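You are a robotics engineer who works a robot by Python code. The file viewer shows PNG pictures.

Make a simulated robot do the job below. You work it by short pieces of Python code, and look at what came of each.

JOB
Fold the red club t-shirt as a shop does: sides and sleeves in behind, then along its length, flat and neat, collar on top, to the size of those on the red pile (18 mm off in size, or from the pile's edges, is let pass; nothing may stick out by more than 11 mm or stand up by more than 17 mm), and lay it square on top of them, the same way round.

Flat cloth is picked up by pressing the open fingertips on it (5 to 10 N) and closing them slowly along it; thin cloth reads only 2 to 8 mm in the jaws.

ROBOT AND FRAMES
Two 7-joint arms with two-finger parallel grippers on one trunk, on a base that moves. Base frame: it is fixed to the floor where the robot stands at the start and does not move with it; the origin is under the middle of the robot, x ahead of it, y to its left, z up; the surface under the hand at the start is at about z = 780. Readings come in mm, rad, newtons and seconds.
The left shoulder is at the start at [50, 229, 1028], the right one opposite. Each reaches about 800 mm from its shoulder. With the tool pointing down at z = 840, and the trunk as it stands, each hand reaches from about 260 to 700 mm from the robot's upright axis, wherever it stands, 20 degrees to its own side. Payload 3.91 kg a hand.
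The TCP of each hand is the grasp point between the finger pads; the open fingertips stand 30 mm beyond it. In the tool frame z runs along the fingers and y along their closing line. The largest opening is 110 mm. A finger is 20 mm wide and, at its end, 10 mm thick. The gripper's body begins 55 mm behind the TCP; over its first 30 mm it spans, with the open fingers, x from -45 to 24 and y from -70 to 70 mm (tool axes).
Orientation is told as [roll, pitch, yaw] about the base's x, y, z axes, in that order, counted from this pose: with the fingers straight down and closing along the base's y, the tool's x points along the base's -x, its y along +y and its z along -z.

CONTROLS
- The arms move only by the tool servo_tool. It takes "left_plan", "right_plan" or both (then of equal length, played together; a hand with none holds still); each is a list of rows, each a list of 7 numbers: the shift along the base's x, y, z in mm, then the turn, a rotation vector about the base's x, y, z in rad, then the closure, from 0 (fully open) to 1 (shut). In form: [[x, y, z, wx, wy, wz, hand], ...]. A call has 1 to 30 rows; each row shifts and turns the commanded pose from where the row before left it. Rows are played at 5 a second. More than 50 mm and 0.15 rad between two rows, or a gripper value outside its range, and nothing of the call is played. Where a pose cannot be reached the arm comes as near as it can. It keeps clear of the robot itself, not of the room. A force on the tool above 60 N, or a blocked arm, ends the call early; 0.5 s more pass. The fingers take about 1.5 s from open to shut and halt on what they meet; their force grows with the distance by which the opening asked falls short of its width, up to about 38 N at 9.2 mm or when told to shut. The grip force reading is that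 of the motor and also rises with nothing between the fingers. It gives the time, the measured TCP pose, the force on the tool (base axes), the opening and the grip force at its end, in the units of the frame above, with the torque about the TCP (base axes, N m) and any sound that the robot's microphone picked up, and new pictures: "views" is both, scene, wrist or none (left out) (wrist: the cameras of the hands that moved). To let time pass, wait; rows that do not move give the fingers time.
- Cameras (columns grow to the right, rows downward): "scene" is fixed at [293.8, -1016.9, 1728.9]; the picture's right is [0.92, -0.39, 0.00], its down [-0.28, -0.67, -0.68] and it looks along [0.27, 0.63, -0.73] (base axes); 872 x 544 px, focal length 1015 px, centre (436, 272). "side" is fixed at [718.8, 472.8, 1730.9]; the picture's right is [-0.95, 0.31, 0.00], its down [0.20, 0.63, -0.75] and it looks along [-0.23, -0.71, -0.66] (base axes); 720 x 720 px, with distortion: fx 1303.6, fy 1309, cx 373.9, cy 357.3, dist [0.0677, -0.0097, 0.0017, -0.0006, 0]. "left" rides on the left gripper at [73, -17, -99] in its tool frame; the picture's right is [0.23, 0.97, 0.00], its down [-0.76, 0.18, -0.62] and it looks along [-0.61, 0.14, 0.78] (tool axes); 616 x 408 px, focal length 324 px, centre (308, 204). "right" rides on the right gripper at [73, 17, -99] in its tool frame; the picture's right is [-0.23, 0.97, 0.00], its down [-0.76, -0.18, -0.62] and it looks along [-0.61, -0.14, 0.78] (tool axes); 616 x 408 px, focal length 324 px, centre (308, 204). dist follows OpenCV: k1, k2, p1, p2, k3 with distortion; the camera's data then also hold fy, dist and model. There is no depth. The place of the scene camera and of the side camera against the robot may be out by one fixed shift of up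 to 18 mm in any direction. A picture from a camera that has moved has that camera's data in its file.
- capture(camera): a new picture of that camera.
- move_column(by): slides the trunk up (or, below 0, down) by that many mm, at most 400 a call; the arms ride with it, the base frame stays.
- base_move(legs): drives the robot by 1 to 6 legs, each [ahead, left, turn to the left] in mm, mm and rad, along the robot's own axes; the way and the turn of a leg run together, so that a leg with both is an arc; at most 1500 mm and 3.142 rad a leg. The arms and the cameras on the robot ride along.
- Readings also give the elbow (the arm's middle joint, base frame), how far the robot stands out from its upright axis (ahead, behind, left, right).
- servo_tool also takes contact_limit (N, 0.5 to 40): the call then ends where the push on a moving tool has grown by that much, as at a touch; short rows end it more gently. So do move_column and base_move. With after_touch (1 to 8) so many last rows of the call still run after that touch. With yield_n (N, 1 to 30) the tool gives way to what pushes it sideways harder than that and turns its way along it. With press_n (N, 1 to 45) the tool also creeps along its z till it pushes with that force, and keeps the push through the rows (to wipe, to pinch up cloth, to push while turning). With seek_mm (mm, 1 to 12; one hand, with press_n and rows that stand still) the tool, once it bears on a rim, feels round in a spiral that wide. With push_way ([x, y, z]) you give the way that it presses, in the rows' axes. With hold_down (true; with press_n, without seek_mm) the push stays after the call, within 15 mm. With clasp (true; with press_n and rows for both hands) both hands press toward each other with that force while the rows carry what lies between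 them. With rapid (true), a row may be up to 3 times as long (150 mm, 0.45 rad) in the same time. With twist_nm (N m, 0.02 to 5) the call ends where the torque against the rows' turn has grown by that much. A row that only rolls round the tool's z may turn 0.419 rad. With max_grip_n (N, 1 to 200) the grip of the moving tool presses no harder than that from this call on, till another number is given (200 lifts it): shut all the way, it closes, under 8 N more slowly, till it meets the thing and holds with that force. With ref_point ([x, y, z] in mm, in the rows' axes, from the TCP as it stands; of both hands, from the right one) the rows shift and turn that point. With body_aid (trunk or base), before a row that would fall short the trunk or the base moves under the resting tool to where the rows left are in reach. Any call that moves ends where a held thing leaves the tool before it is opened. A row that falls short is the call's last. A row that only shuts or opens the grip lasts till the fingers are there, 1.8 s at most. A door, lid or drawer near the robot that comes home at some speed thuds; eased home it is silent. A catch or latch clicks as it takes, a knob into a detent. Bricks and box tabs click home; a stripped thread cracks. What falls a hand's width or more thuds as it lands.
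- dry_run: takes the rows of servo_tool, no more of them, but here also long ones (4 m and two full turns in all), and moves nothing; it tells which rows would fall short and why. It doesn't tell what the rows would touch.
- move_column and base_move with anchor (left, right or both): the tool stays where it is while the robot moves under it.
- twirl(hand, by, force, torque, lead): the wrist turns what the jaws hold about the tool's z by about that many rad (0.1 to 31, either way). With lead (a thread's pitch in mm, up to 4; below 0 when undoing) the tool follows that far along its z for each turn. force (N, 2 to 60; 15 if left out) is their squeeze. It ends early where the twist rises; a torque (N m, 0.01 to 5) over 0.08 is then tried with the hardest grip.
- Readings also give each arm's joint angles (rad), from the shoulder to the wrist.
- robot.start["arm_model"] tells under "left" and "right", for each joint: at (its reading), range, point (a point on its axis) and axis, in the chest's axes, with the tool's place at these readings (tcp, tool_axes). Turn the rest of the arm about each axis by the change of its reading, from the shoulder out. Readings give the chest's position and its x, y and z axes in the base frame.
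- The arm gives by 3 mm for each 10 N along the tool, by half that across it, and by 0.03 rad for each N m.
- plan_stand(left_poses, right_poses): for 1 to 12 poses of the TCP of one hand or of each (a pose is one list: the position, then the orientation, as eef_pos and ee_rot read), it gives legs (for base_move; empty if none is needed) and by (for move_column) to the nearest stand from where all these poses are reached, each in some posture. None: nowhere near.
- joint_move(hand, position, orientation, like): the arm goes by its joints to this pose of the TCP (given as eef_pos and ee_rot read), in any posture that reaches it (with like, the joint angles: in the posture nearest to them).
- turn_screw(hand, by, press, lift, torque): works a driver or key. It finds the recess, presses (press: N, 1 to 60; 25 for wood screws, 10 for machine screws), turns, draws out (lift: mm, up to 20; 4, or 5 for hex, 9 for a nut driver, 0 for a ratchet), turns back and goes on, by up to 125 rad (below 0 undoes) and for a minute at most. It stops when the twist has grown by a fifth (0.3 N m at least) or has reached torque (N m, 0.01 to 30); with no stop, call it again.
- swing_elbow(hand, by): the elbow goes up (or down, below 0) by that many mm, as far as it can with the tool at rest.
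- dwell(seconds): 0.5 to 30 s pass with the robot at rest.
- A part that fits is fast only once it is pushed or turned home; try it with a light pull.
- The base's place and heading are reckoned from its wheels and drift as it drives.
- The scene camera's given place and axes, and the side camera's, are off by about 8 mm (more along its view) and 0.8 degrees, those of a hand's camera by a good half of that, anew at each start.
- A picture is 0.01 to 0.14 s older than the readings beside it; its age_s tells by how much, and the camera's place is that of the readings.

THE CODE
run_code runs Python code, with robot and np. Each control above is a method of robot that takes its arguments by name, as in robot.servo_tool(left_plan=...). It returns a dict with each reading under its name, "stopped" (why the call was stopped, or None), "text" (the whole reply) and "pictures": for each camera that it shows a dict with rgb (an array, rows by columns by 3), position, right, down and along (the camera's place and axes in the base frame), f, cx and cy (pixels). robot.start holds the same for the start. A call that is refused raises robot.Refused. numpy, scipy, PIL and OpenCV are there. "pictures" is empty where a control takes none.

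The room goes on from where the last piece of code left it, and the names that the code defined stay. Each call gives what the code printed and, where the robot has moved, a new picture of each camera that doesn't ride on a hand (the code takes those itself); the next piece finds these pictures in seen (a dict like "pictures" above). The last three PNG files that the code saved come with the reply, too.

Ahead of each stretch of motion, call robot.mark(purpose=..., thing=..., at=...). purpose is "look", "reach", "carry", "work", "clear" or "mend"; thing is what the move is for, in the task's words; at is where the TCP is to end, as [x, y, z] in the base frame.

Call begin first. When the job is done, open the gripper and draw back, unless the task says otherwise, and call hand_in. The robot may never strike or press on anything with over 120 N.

Request:
begin()

```text
The code runs in /workdir/runs/start0.
clock: 0.0
left_eef_pos: [351.1, -28.3, 1110.1]
left_ee_rot: [0.005, -0.009, 0.003]
left_ft_force: [0.0, 0.0, 0.0]
left_moment: [0.0, 0.0, 0.0]
left_opening: 110.1
left_grip_force: 0.1
left_joint angles: [2.374, 0.148, -1.655, 1.466, -0.794, 1.696, -1.806]
left_elbow: [265.9, 255.0, 1250.0]
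right_eef_pos: [348.8, -456.8, 1033.9]
right_ee_rot: [-0.005, 0.0, 0.009]
right_ft_force: [0.0, 0.0, 0.0]
right_moment: [0.0, 0.0, 0.0]
right_opening: 110.1
right_grip_force: 0.0
right_joint angles: [0.105, 2.086, 0.096, 1.745, 2.11, -1.67, 0.19]
right_elbow: [54.1, -497.9, 1183.8]
trunk travel left (down, up): [-248.0, 255.0]
robot x, y, heading: [2.3, 4.0, -0.001]
stands out: [400.0, 300.0, 310.0, 560.0]
chest position: [0.1, -0.1, 1028.3]
chest axes: [[1.0, 0.0, 0.0], [0.0, 1.0, 0.0], [0.0, 0.0, 1.0]]
at 0 s; pictures: scene, side
```

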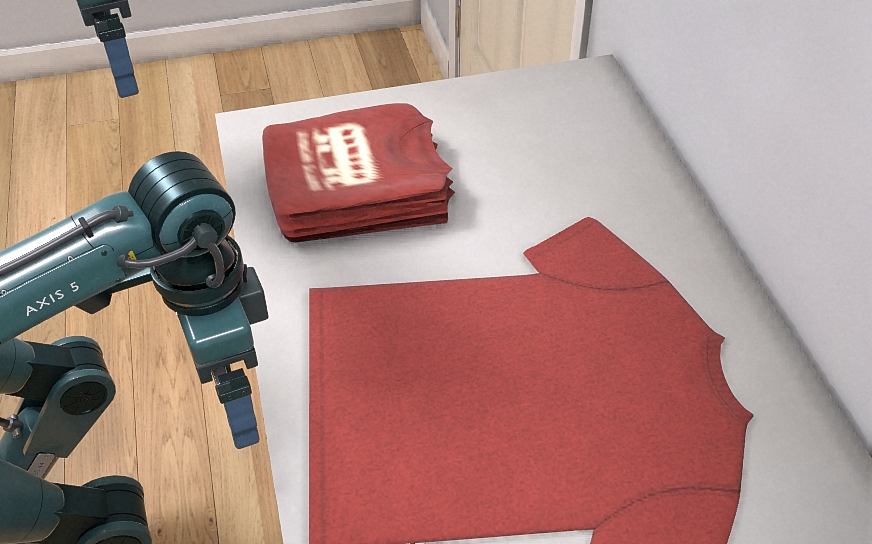

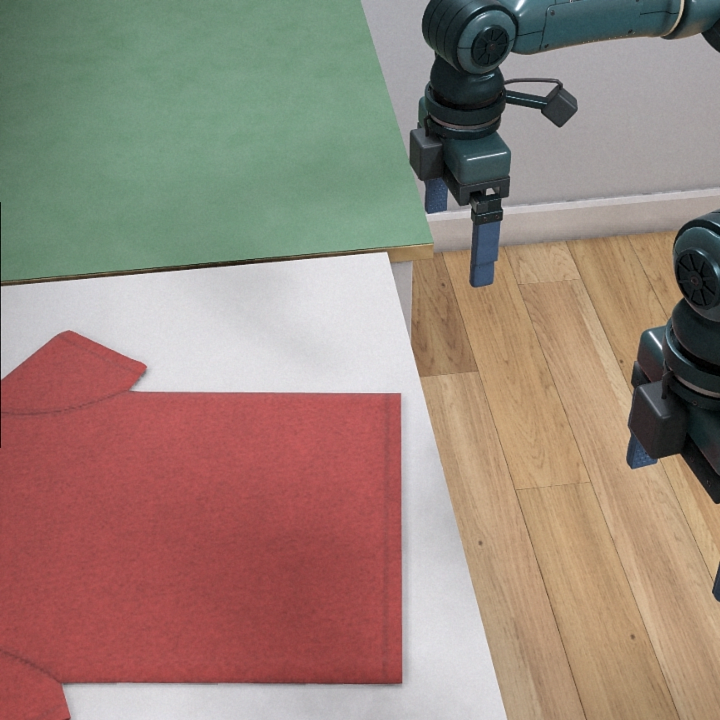

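```python
import numpy as np, cv2, json
from PIL import Image
print(robot.start.keys())
for k,v in robot.start.items():
    if k not in ('pictures','text'): print(k, v)
P={}
for c in ['scene','side','left','right']:
    r=robot.capture(camera=c)
    p=r['pictures'][c]
    P[c]=p
    print(c,{k:v for k,v in p.items() if k!='rgb'})
Image.fromarray(P['scene']['rgb']).resize((1744,1088),Image.LANCZOS).save('scene0.png')
Image.fromarray(P['left']['rgb']).resize((1232,816),Image.LANCZOS).save('left0.png')
Image.fromarray(P['right']['rgb']).resize((1232,816),Image.LANCZOS).save('right0.png')
```

```text
dict_keys(['stopped', 'text', 'clock', 'left_eef_pos', 'left_ee_rot', 'left_ft_force', 'left_moment', 'left_opening', 'left_grip_force', 'left_joint angles', 'left_elbow', 'right_eef_pos', 'right_ee_rot', 'right_ft_force', 'right_moment', 'right_opening', 'right_grip_force', 'right_joint angles', 'right_elbow', 'trunk travel left (down, up)', 'robot x, y, heading', 'stands out', 'chest position', 'chest axes', 'pictures', 'arm_model'])
stopped None
clock 0.0
left_eef_pos [351.1, -28.3, 1110.1]
left_ee_rot [0.005, -0.009, 0.003]
left_ft_force [0.0, 0.0, 0.0]
left_moment [0.0, 0.0, 0.0]
left_opening 110.1
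left_grip_force 0.1
left_joint angles [2.374, 0.148, -1.655, 1.466, -0.794, 1.696, -1.806]
left_elbow [265.9, 255.0, 1250.0]
right_eef_pos [348.8, -456.8, 1033.9]
right_ee_rot [-0.005, 0.0, 0.009]
right_ft_force [0.0, 0.0, 0.0]
right_moment [0.0, 0.0, 0.0]
right_opening 110.1
right_grip_force 0.0
right_joint angles [0.105, 2.086, 0.096, 1.745, 2.11, -1.67, 0.19]
right_elbow [54.1, -497.9, 1183.8]
trunk travel left (down, up) [-248.0, 255.0]
robot x, y, heading [2.3, 4.0, -0.001]
stands out [400.0, 300.0, 310.0, 560.0]
chest position [0.1, -0.1, 1028.3]
chest axes [[1.0, 0.0, 0.0], [0.0, 1.0, 0.0], [0.0, 0.0, 1.0]]
arm_model {'left': {'at': [2.37295, 0.14835, -1.6544, 1.46625, -0.79412, 1.69663, -1.80624], 'range': [[-1.15192, 2.96706], [-0.40143, 2.56563], [-2.56563, 2.56563], [0.03491, 2.51327], [-2.86234, 2.86234], [-2.00713, 2.00713], [-3.00197, 3.00197]], 'point': [[50.0, 164.6, 0.0], [50.0, 229.0, 0.0], [113.9, 242.7, 66.1], [266.4, 255.1, 221.4], [302.1, 167.5, 247.1], [349.7, -29.4, 271.9], [350.1, -29.0, 216.9]], 'axis': [[0.0, -1.0, 0.0], [-0.7189, 0.0, 0.6951], [-0.6875, -0.1477, -0.711], [0.7078, 0.0827, -0.7015], [-0.2333, 0.9648, -0.1217], [0.9717, 0.2361, 0.0091], [-0.008, -0.006, 1.0]], 'slides': [False, False, False, False, False, False, False], 'tcp': [351.2, -28.2, 81.9], 'tool_axes': [[-1.0, -0.003, -0.008], [-0.003, 1.0, 0.006], [0.008, 0.006, -1.0]]}, 'right': {'at': [0.10472, 2.08567, 0.09547, 1.74463, 2.10975, -1.67063, 0.19024], 'range': [[-1.15192, 2.96706], [-0.40143, 2.56563], [-2.56563, 2.56563], [0.03491, 2.51327], [-2.86234, 2.86234], [-2.00713, 2.00713], [-3.00197, 3.00197]], 'point': [[50.0, -164.6, 0.0], [50.0, -229.0, 0.0], [45.2, -309.9, 45.5], [53.7, -497.9, 155.6], [149.7, -496.0, 175.4], [348.7, -455.8, 195.6], [348.7, -456.1, 140.6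]], 'axis': [[0.0, -1.0, 0.0], [-0.9945, 0.0, -0.1046], [-0.0515, -0.8703, 0.4897], [-0.1853, 0.4902, 0.8517], [0.9755, 0.1967, 0.0991], [0.1972, -0.9804, 0.0046], [0.0003, -0.0046, -1.0]], 'slides': [False, False, False, False, False, False, False], 'tcp': [348.7, -456.7, 5.6], 'tool_axes': [[-1.0, -0.0083, -0.0002], [-0.0083, 1.0, -0.0046], [0.0003, -0.0046, -1.0]]}}
scene {'position': array([  293.8, -1016.9,  1728.9]), 'right': array([ 0.9214, -0.3885,  0.    ]), 'down': array([-0.2839, -0.6734, -0.6825]), 'along': array([ 0.2652,  0.6289, -0.7308]), 'f': 1015.1, 'cx': 436.0, 'cy': 272.0, 'age_s': 0.086}
side {'position': array([ 718.8,  472.8, 1730.9]), 'right': array([-0.9511,  0.3088,  0.    ]), 'down': array([ 0.2039,  0.6279, -0.7511]), 'along': array([-0.232 , -0.7144, -0.6602]), 'f': 1303.6, 'cx': 373.9, 'cy': 357.3, 'fy': 1309.0, 'dist': array([ 0.0677, -0.0097,  0.0017, -0.0006,  0.    ]), 'model': 'radial', 'age_s': 0.084}
left {'position': array([ 277.1,  -45.7, 1208.2]), 'right': array([-0.2309,  0.9729,  0.0049]), 'down': array([0.757 , 0.1765, 0.6292]), 'along': array([ 0.6113,  0.149 , -0.7772]), 'f': 323.5, 'cx': 308.0, 'cy': 204.0, 'age_s': 0.025}
right {'position': array([ 275.1, -438.8, 1133.7]), 'right': array([ 0.2182,  0.9759, -0.0044]), 'down': array([ 0.7639, -0.168 ,  0.6231]), 'along': array([ 0.6073, -0.1394, -0.7821]), 'f': 323.5, 'cx': 308.0, 'cy': 204.0, 'age_s': 0.046}
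at 0 s; pictures: scene0.png, left0.png, right0.png
```

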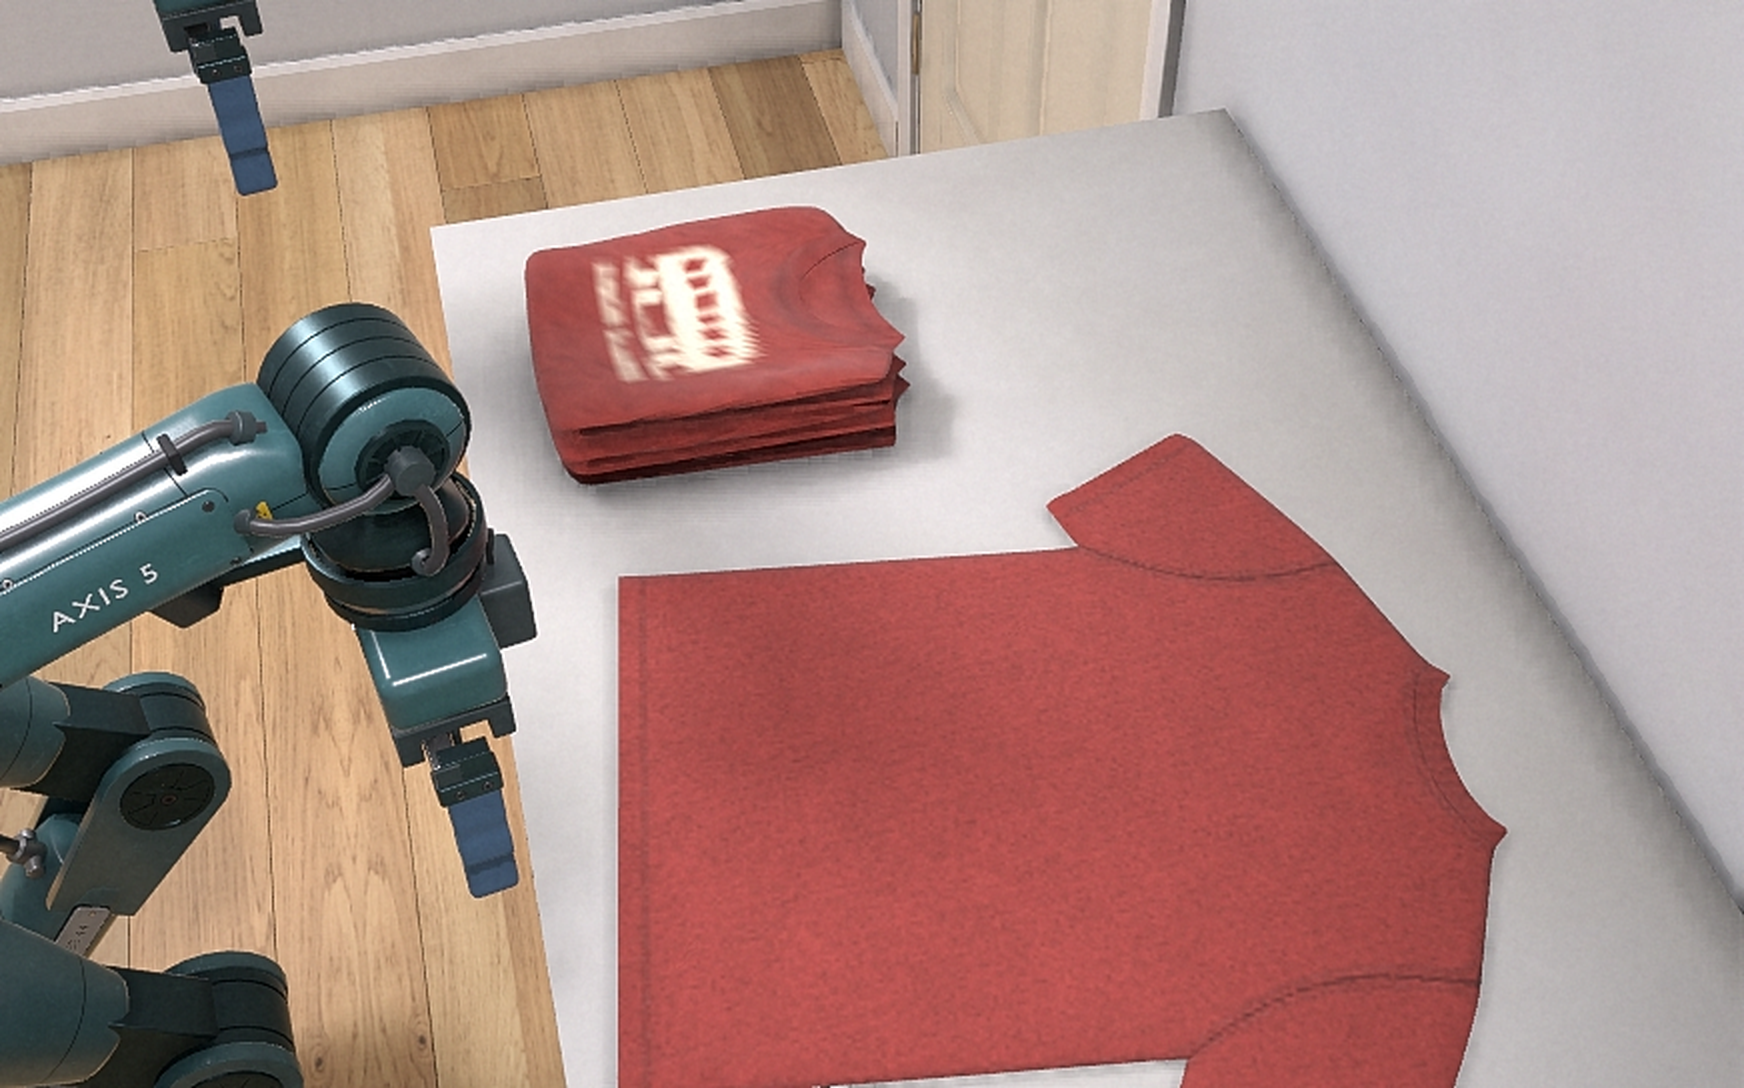

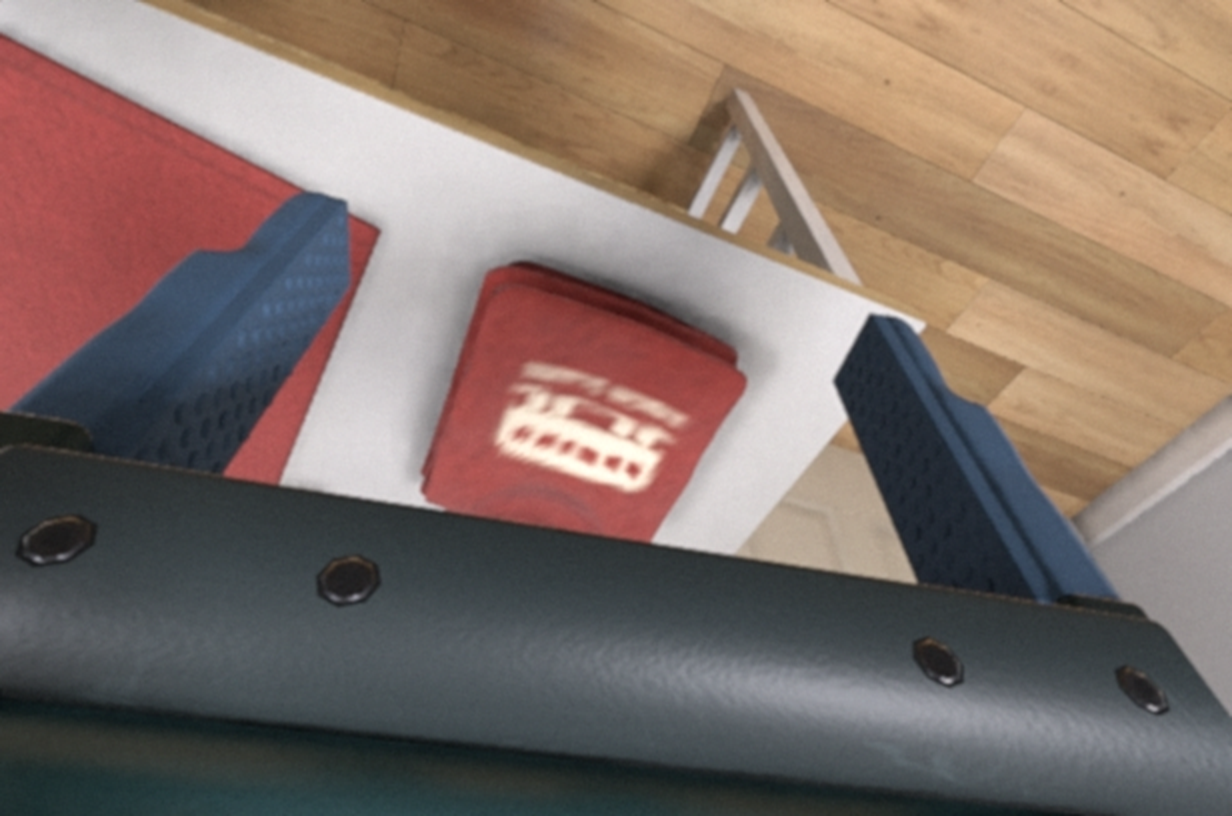

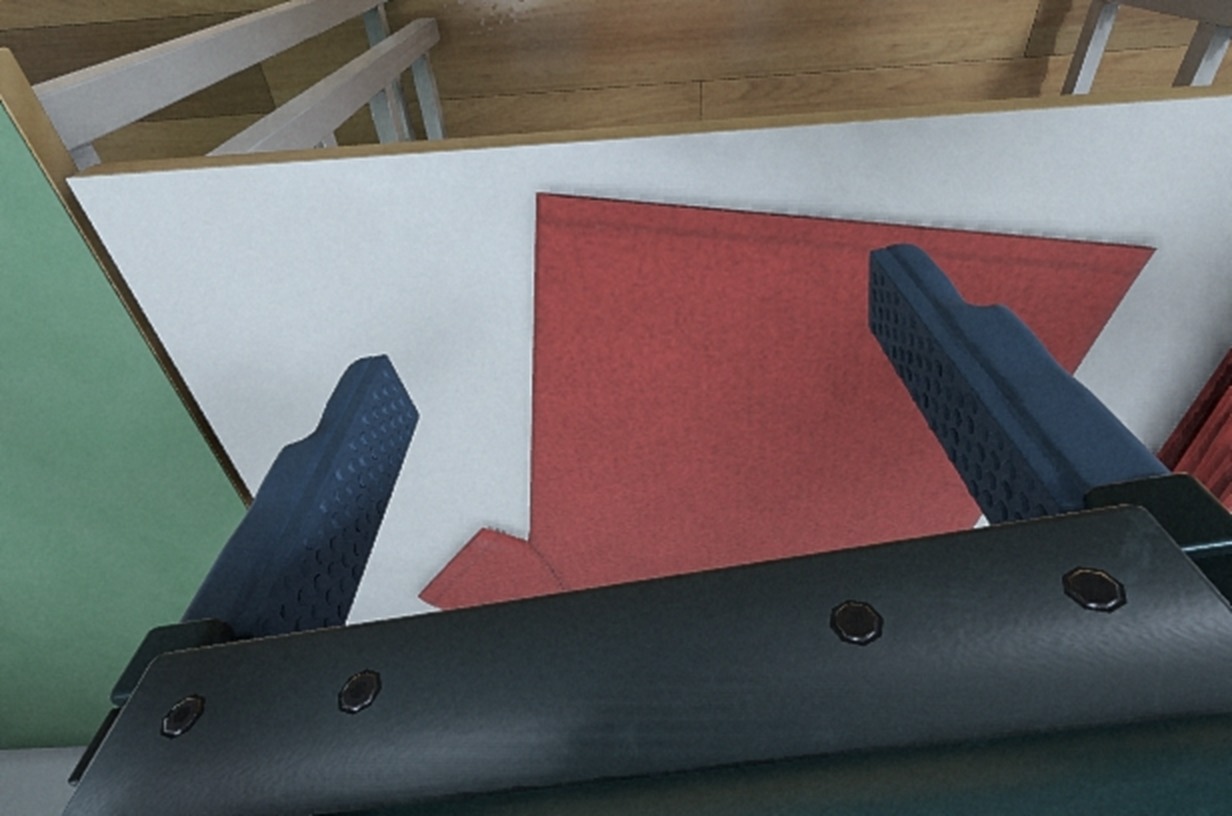

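```python
def proj(p, X):
    X=np.asarray(X,float); d=X-p['position']
    x=d@p['right']; y=d@p['down']; z=d@p['along']
    x=x/z; y=y/z
    if 'dist' in p:
        k1,k2,p1,p2,k3=p['dist']; r2=x*x+y*y
        rad=1+k1*r2+k2*r2*r2+k3*r2**3
        x,y=x*rad+2*p1*x*y+p2*(r2+2*x*x), y*rad+p1*(r2+2*y*y)+2*p2*x*y
    u=p['f']*x+p['cx']; v=p.get('fy',p['f'])*y+p['cy']
    u=np.where(z>0,u,-1e4)
    return np.stack([u,v],-1)
def ray(p,uv):
    u,v=uv
    x=(u-p['cx'])/p['f']; y=(v-p['cy'])/p.get('fy',p['f'])
    if 'dist' in p:
        K=np.array([[p['f'],0,p['cx']],[0,p['fy'],p['cy']],[0,0,1]])
        x,y=cv2.undistortPoints(np.array([[[u,v]]],float),K,np.array(p['dist'],float))[0,0]
    d=p['right']*x+p['down']*y+p['along']
    return d/np.linalg.norm(d)
def back(p,uv,z=780):
    d=ray(p,uv); t=(z-p['position'][2])/d[2]
    return p['position']+t*d
def topview(p,z=780,xr=(250,1300),yr=(-900,500),s=1.0,grid=True):
    # image: up = +x, left = +y
    xs=np.arange(xr[1],xr[0],-1/s); ys=np.arange(yr[1],yr[0],-1/s)
    Y,X=np.meshgrid(ys,xs)
    uv=proj(p,np.stack([X,Y,np.full_like(X,z)],-1)).astype(np.float32)
    im=cv2.remap(p['rgb'],uv[...,0],uv[...,1],cv2.INTER_CUBIC)
    if grid:
        im=im.copy()
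        for x in range(int(np.ceil(xr[0]/100))*100,xr[1],100):
            r=int((xr[1]-x)*s); cv2.line(im,(0,r),(im.shape[1],r),(0,200,255),1); cv2.putText(im,str(x),(2,r-2),0,0.45,(0,0,255),1)
        for y in range(int(np.ceil(yr[0]/100))*100,yr[1],100):
            c=int((yr[1]-y)*s); cv2.line(im,(c,0),(c,im.shape[0]),(0,200,255),1); cv2.putText(im,str(y),(c+2,12),0,0.45,(0,0,255),1)
    return im
Image.fromarray(topview(P['scene'])).save('a.png')
Image.fromarray(topview(P['side'])).save('b.png')
Image.fromarray(topview(P['right'])).save('c.png')
```

```text
at 0 s; pictures: a.png, b.png, c.png
```

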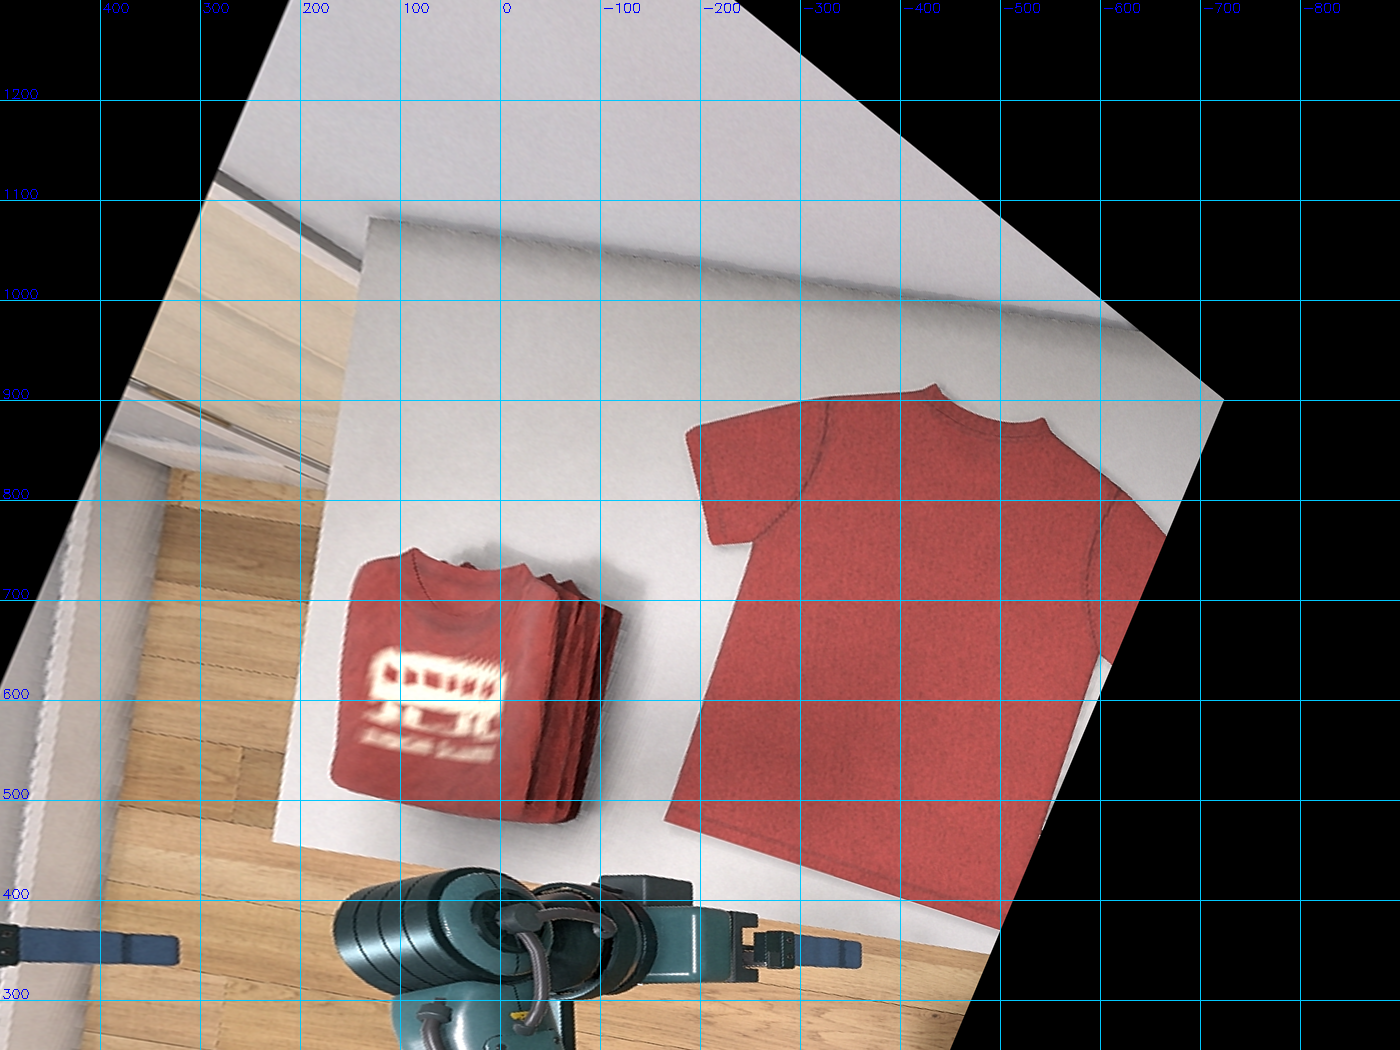

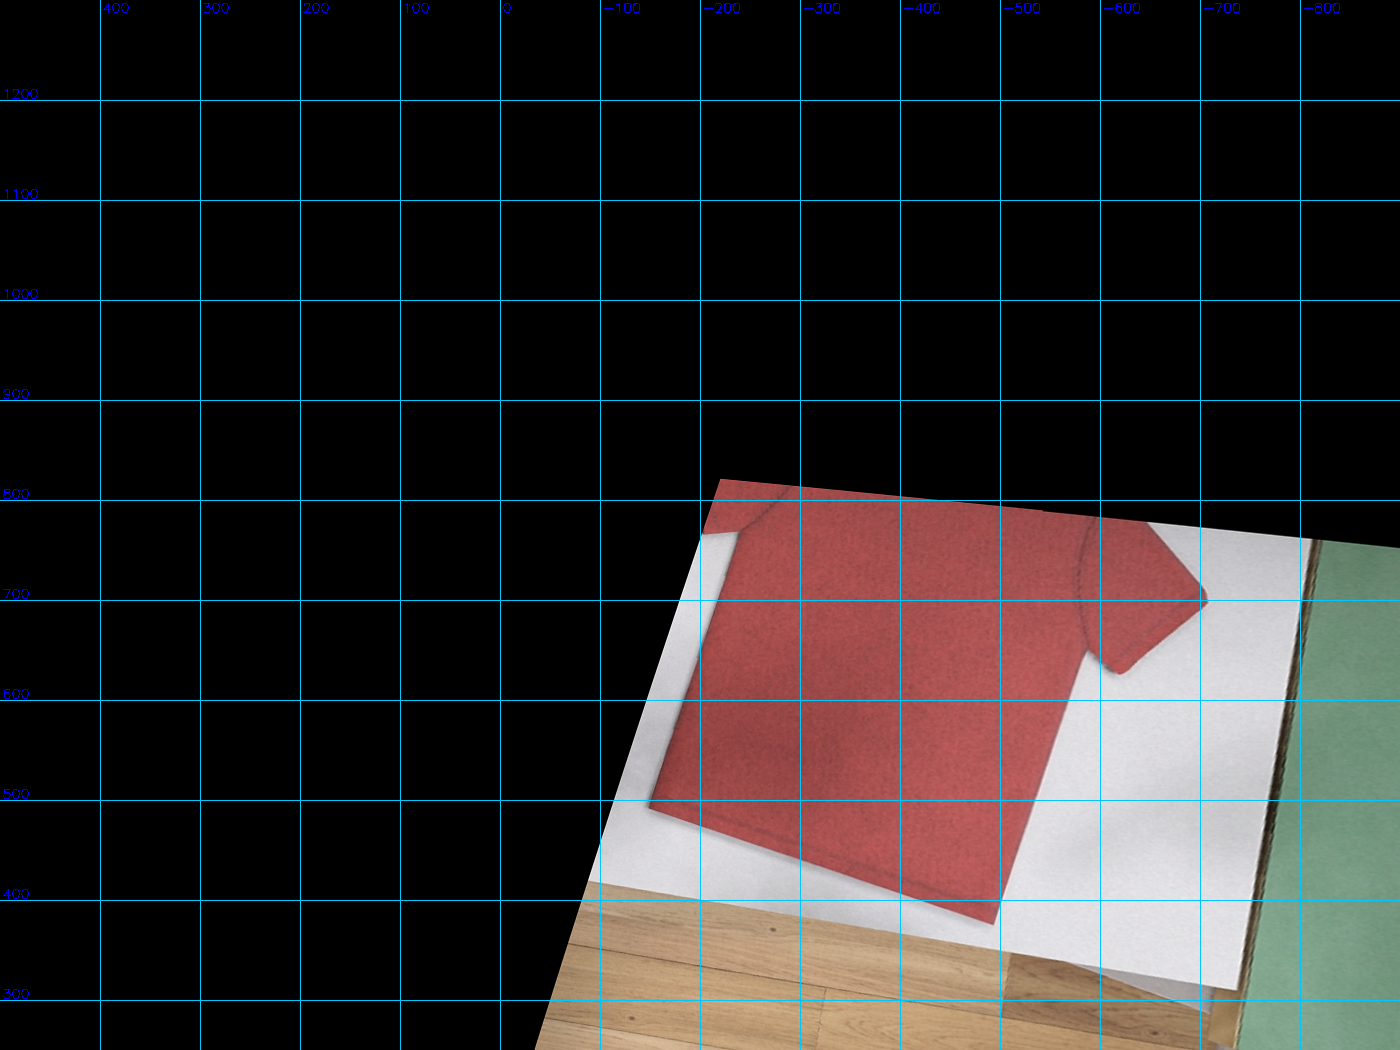

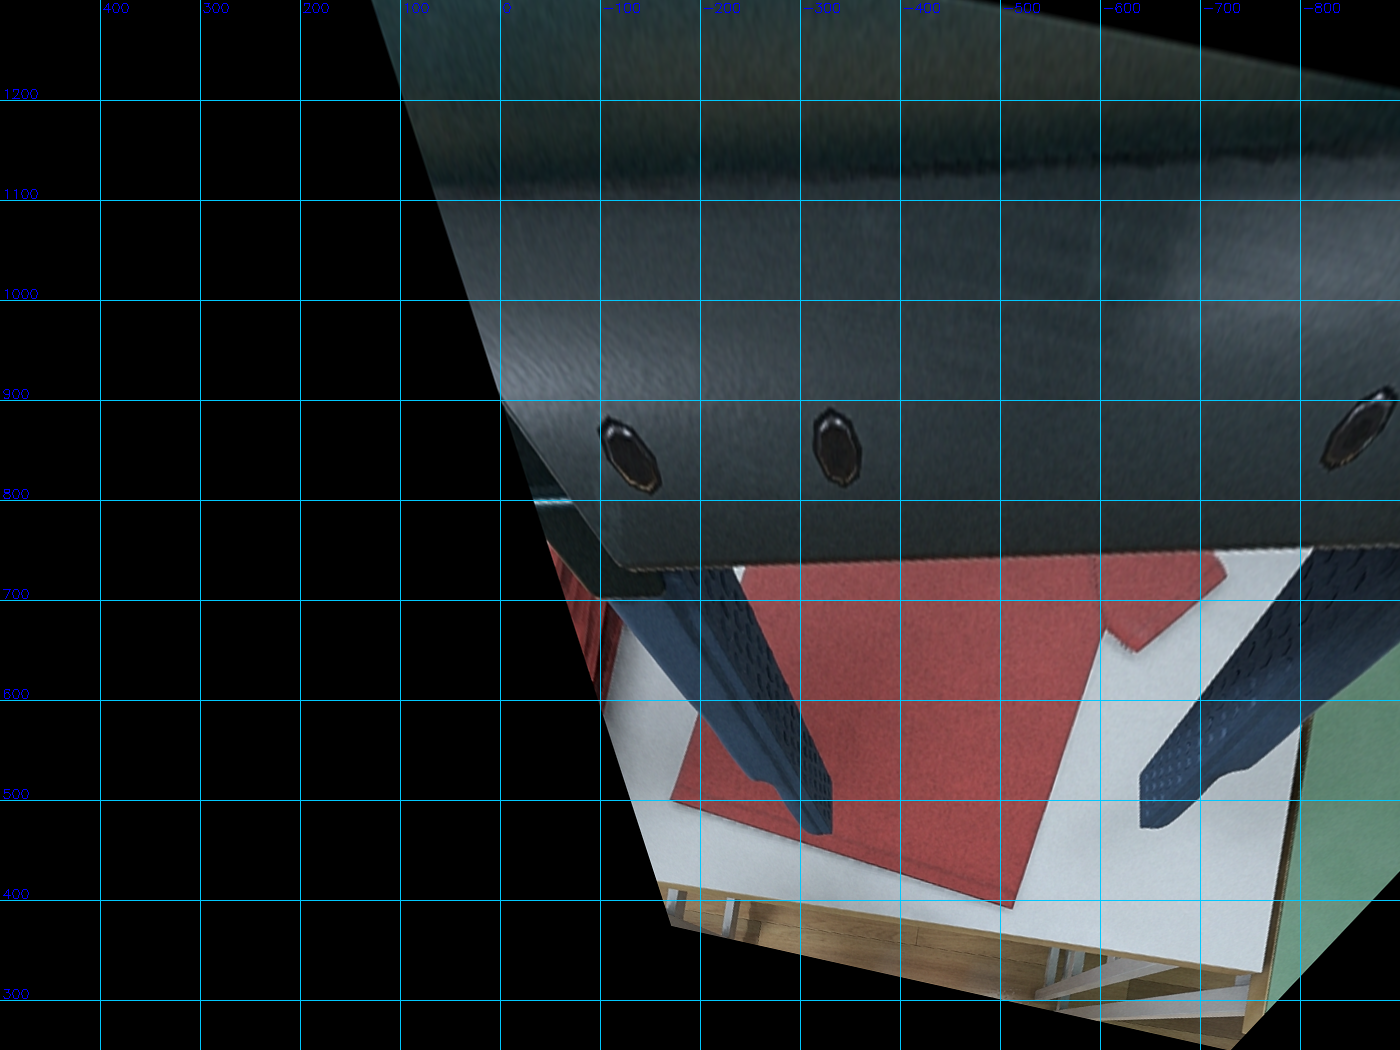

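```python
def avgcap(c,n=6):
    ims=[];
    for i in range(n):
        p=robot.capture(camera=c)['pictures'][c]; ims.append(p['rgb'].astype(float))
    p=dict(p); p['rgb']=np.clip(np.mean(ims,0)+0.5,0,255).astype(np.uint8); return p
for c in P: P[c]=avgcap(c)
P0={k:dict(v) for k,v in P.items()}
def crop(p,x0,y0,x1,y1,s=6,step=20,pts=None,gamma=1.0):
    im=p['rgb'] if isinstance(p,dict) else p
    M=np.array([[s,0,-x0*s],[0,s,-y0*s]],float)
    o=cv2.warpAffine(im,M,(int((x1-x0)*s),int((y1-y0)*s)),flags=cv2.INTER_CUBIC)
    if gamma!=1: o=(255*(o/255.)**gamma).astype(np.uint8)
    for x in range(int(np.ceil(x0/step))*step,int(x1),step):
        cv2.line(o,(int((x-x0)*s),0),(int((x-x0)*s),8),(0,0,255),1); cv2.putText(o,str(x),(int((x-x0)*s)+2,20),0,0.45,(0,0,255),1)
    for y in range(int(np.ceil(y0/step))*step,int(y1),step):
        cv2.line(o,(0,int((y-y0)*s)),(8,int((y-y0)*s)),(0,0,255),1); cv2.putText(o,str(y),(10,int((y-y0)*s)+4),0,0.45,(0,0,255),1)
    if pts is not None:
        for q in np.reshape(pts,(-1,2)):
            cv2.circle(o,(int((q[0]-x0)*s),int((q[1]-y0)*s)),3,(0,255,0),-1)
    return o
def save(im,n): Image.fromarray(im).save(n)
save(crop(P['scene'],240,80,480,260,6,gamma=0.7),'a.png')
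save(crop(P['left'],180,100,400,290,6,gamma=0.8),'b.png')
save(cv2.resize(P['side']['rgb'],None,fx=1.6,fy=1.6,interpolation=cv2.INTER_CUBIC),'c.png')
for uv in [(85,385),(113,385),(105,520),(147,520)]:
    d=ray(P['scene'],uv)
    for yy in (-120,-60,0):
        t=(yy-P['scene']['position'][1])/d[1]; print(uv,(P['scene']['position']+t*d).round())
for uv in [(0,82),(420,24),(448,78)]: print('floor',back(P['scene'],uv,0).round())
for uv in [(440,250),(719,222)]: print('floor side',back(P['side'],uv,0).round())
```

```text
(85, 385) [ 183. -120.  678.]
(85, 385) [176. -60. 607.]
(85, 385) [168.   0. 537.]
(113, 385) [ 215. -120.  661.]
(113, 385) [210. -60. 590.]
(113, 385) [204.   0. 518.]
(105, 520) [ 135. -120.  367.]
(105, 520) [124. -60. 276.]
(105, 520) [114.  -0. 185.]
(147, 520) [ 190. -120.  329.]
(147, 520) [183. -60. 235.]
(147, 520) [176.   0. 142.]
floor [  72. 1626.    0.]
floor [1275. 1434.    0.]
floor [1245. 1152.    0.]
floor side [ -140. -1696.     0.]
floor side [ -777. -1599.    -0.]
at 0 s; pictures: a.png, b.png, c.png
```

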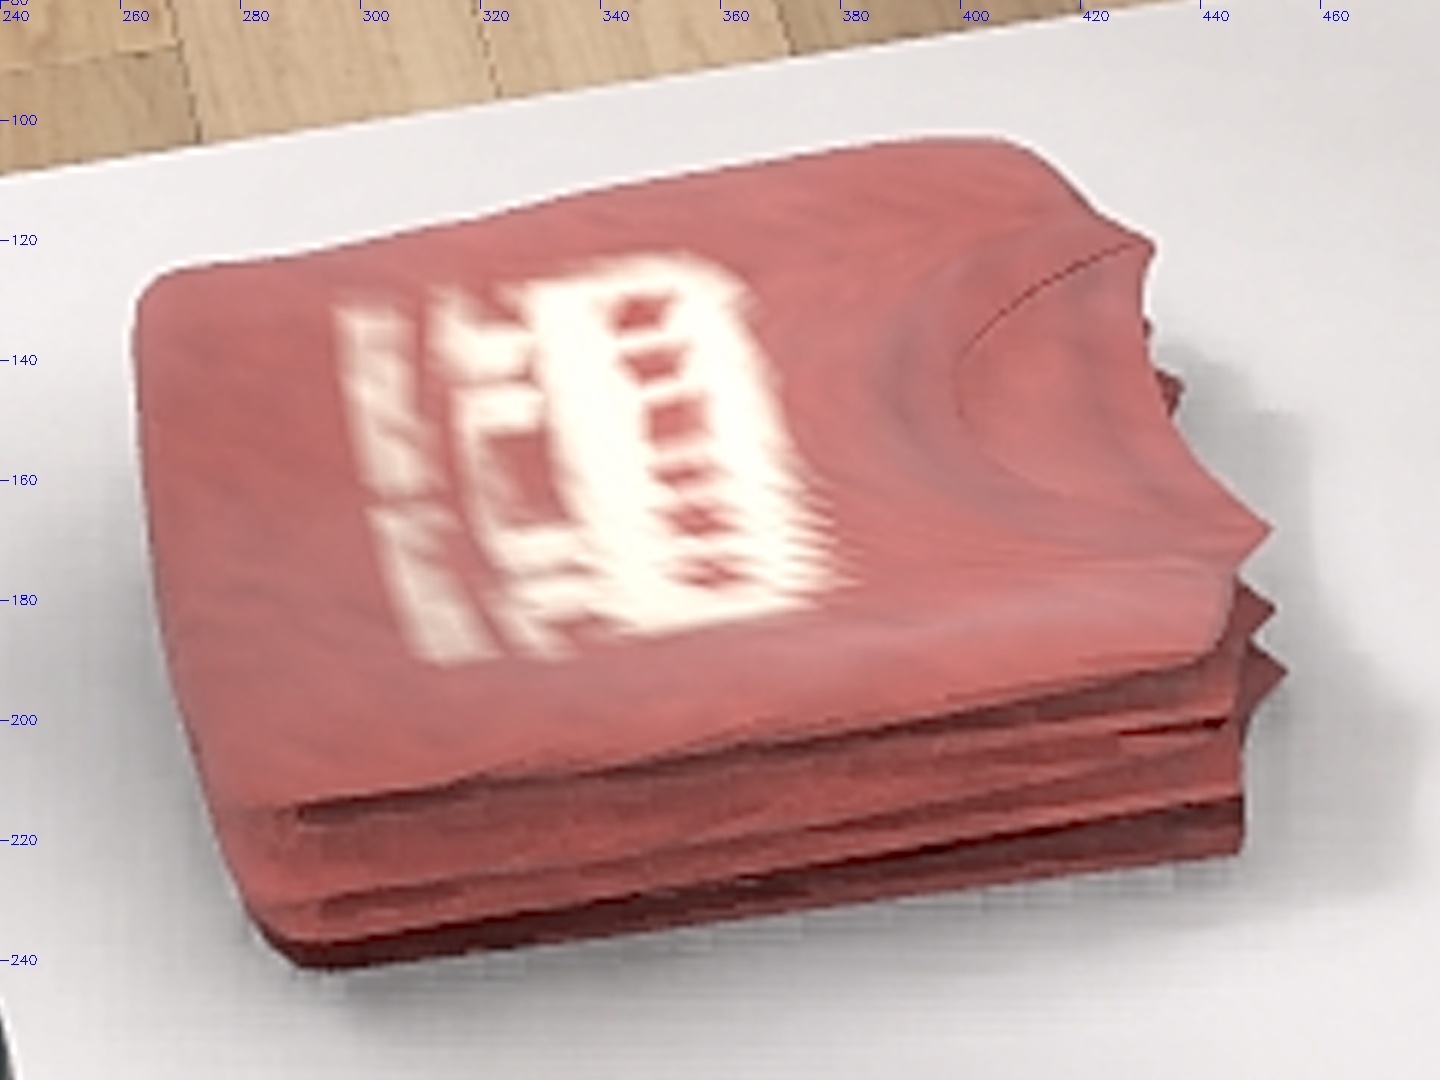

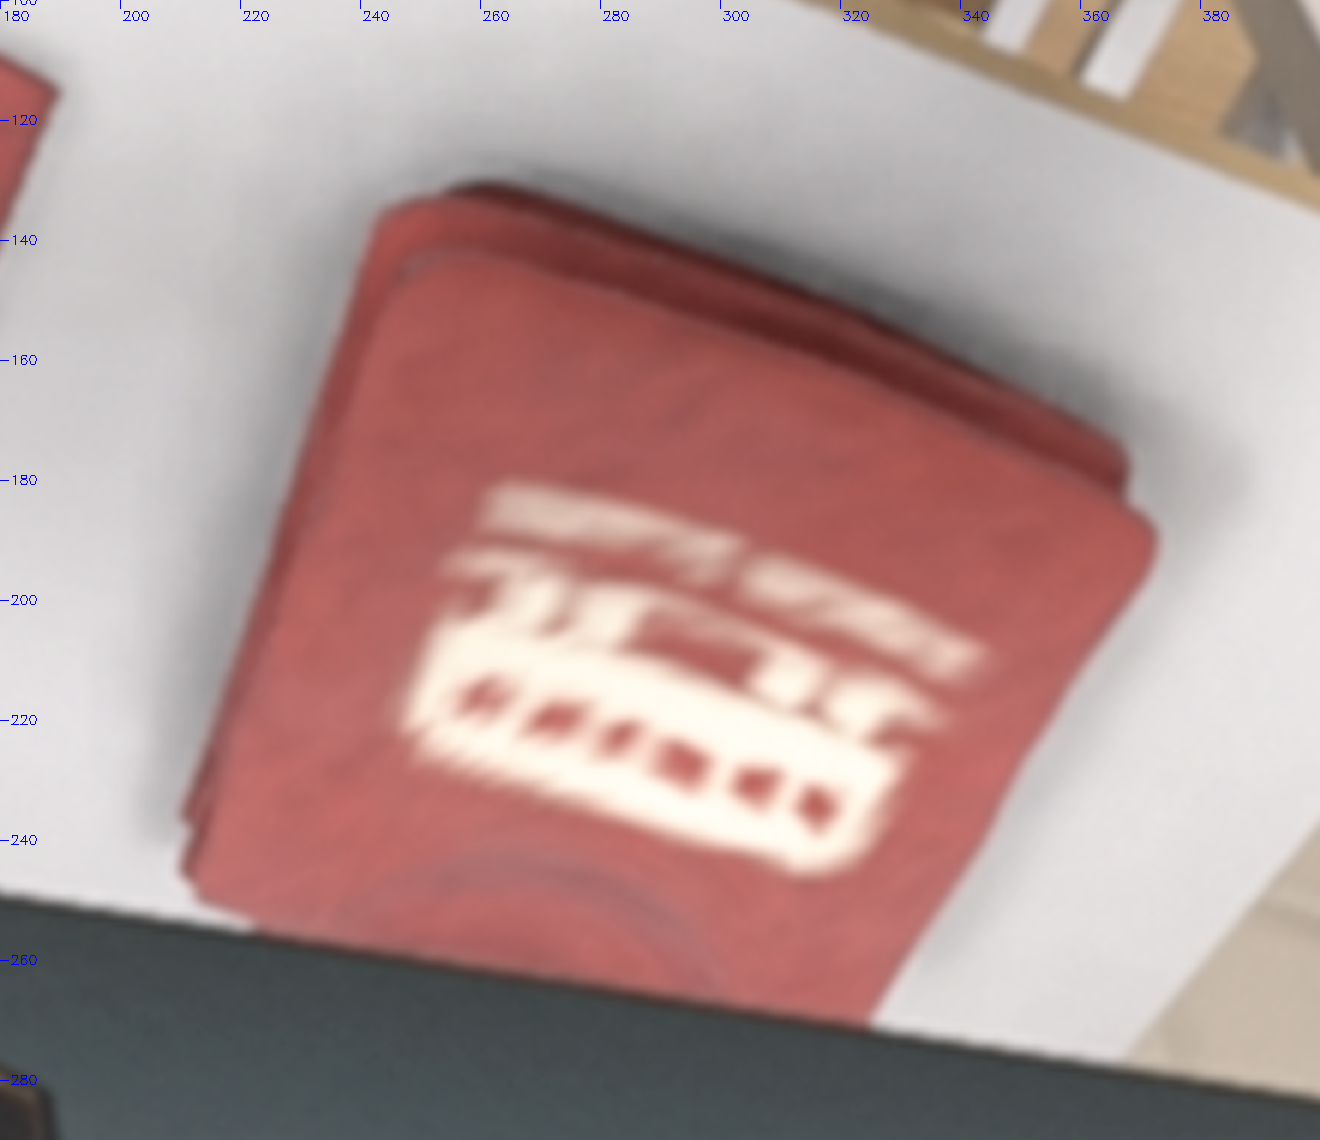

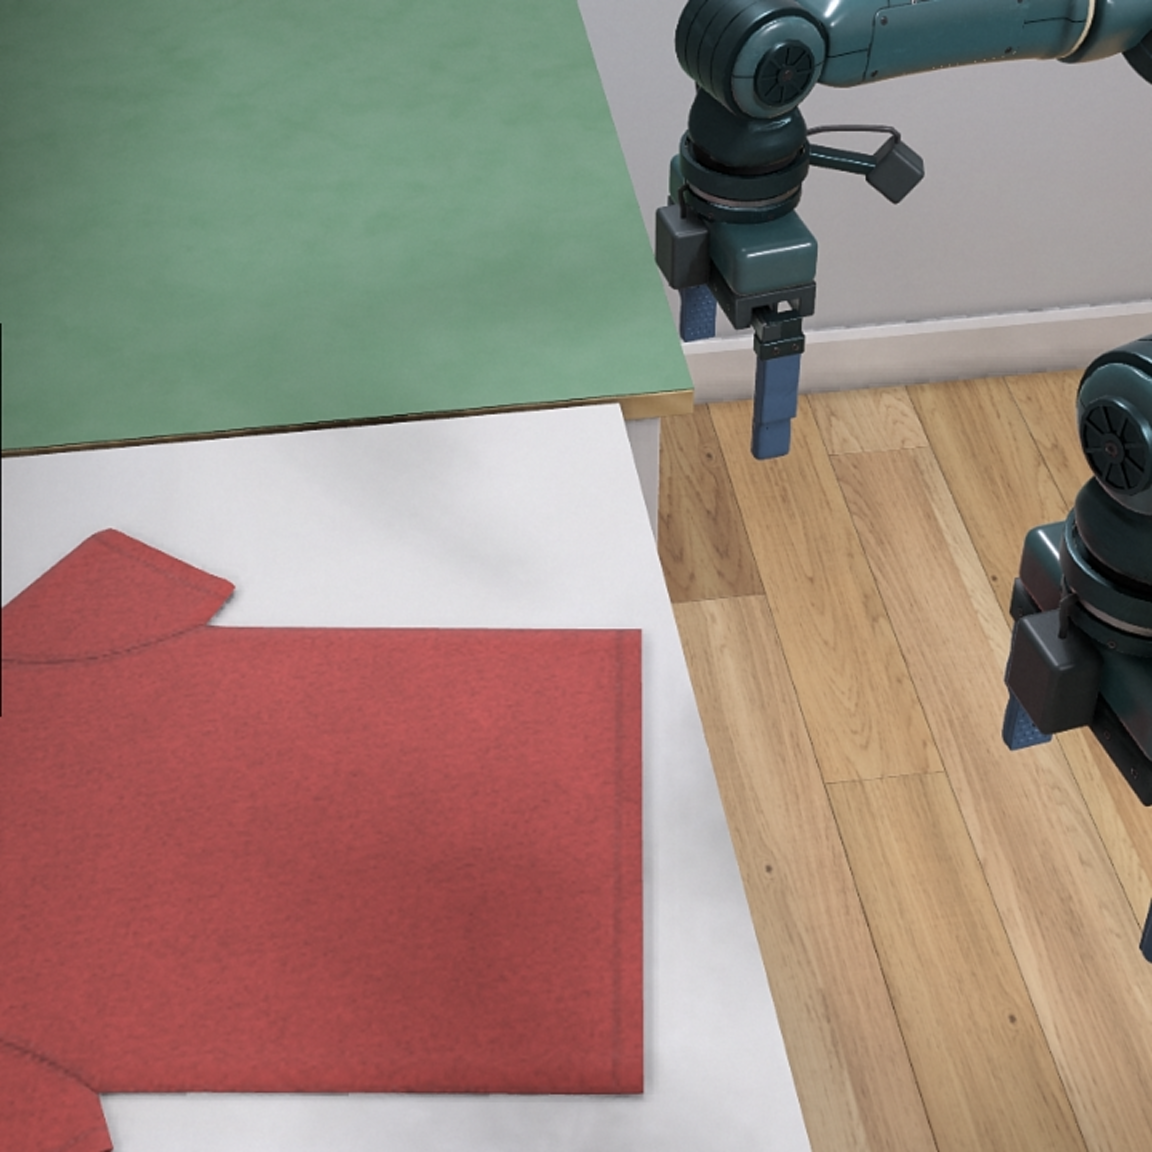

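```python
def montage(items,r=14,s=10,cols=5,gamma=0.8):
    tiles=[]
    for name,p,(u,v) in items:
        im=p['rgb']
        M=np.array([[s,0,-(u-r)*s],[0,s,-(v-r)*s]],float)
        o=cv2.warpAffine(im,M,(2*r*s,2*r*s),flags=cv2.INTER_CUBIC)
        o=(255*(o/255.)**gamma).astype(np.uint8)
        c=r*s
        for k in range(-r,r+1,2):
            cv2.circle(o,(c+k*s,c),1,(0,255,0),-1); cv2.circle(o,(c,c+k*s),1,(0,255,0),-1)
        cv2.putText(o,f"{name} {u:.1f},{v:.1f}",(3,14),0,0.5,(0,0,255),1)
        o[0]=0;o[:,0]=0
        tiles.append(o)
    while len(tiles)%cols: tiles.append(np.zeros_like(tiles[0]))
    return np.vstack([np.hstack(tiles[i:i+cols]) for i in range(0,len(tiles),cols)])
obs={
 'scene':{'hemL':(309.3,288.3),'pitL':(539,273.3),'pitR':(594,529),'tabL':(215.3,113.5),'slvLlo':(523,253.5),'colL':(724.5,338),'colR':(753,415.5),'slvLhi':(589,217)},
 'side':{'hemL':(402,683),'hemR':(400.5,393.3),'pitL':(62,683.5),'pitR':(130.5,391),'tabR':(386.7,252),'slvRlo':(147,367),'slvRhi':(68.5,330.3)},
 'left':{'hemL':(190,115.3),'tabL':(461,162.5)},
 'right':{'hemL':(578,124),'hemR':(268.5,96),'pitR':(264.5,270),'tabR':(33,89),'slvRlo':(241.5,264),'slvRhi':(209.3,298.5)}}
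items=[(c[:2]+' '+k,P0[c],v) for c in obs for k,v in obs[c].items()]
save(montage(items),'a.png')
from scipy.spatial.transform import Rotation as Rot
R0=np.diag([-1.,1,-1])
def Rtool(rpy): return Rot.from_euler('xyz',rpy).as_matrix()@R0
def fingerpts(pos,rpy,op):
    R=Rtool(rpy); out=[]
    for sg in (-1,1):
        for yy in (op/2,op/2+10):
            for xx in (-10,10):
                out.append(np.array(pos)+R@np.array([xx,sg*yy,30]))
    return np.array(out)
S=robot.start
fl=fingerpts(S['left_eef_pos'],S['left_ee_rot'],110); fr=fingerpts(S['right_eef_pos'],S['right_ee_rot'],110)
t=[crop(P0['scene'],100,60,160,120,8,10,proj(P0['scene'],fl)),crop(P0['scene'],215,400,275,460,8,10,proj(P0['scene'],fr)),crop(P0['side'],455,245,515,305,8,10,proj(P0['side'],fr))]
t2=[crop(P0['side'],410,170,470,230,8,10,proj(P0['side'],fr)),crop(P0['side'],615,425,675,485,8,10,proj(P0['side'],fl)),crop(P0['side'],680,565,740,625,8,10,proj(P0['side'],fl))]
save(np.vstack([np.hstack(t),np.hstack(t2)]),'b.png')
save(np.vstack([crop(P0['left'],100,60,520,240,3,20,proj(P0['left'],fl)),crop(P0['right'],100,60,520,240,3,20,proj(P0['right'],fr))]),'c.png')
```

```text
at 0 s; pictures: a.png, b.png, c.png
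```

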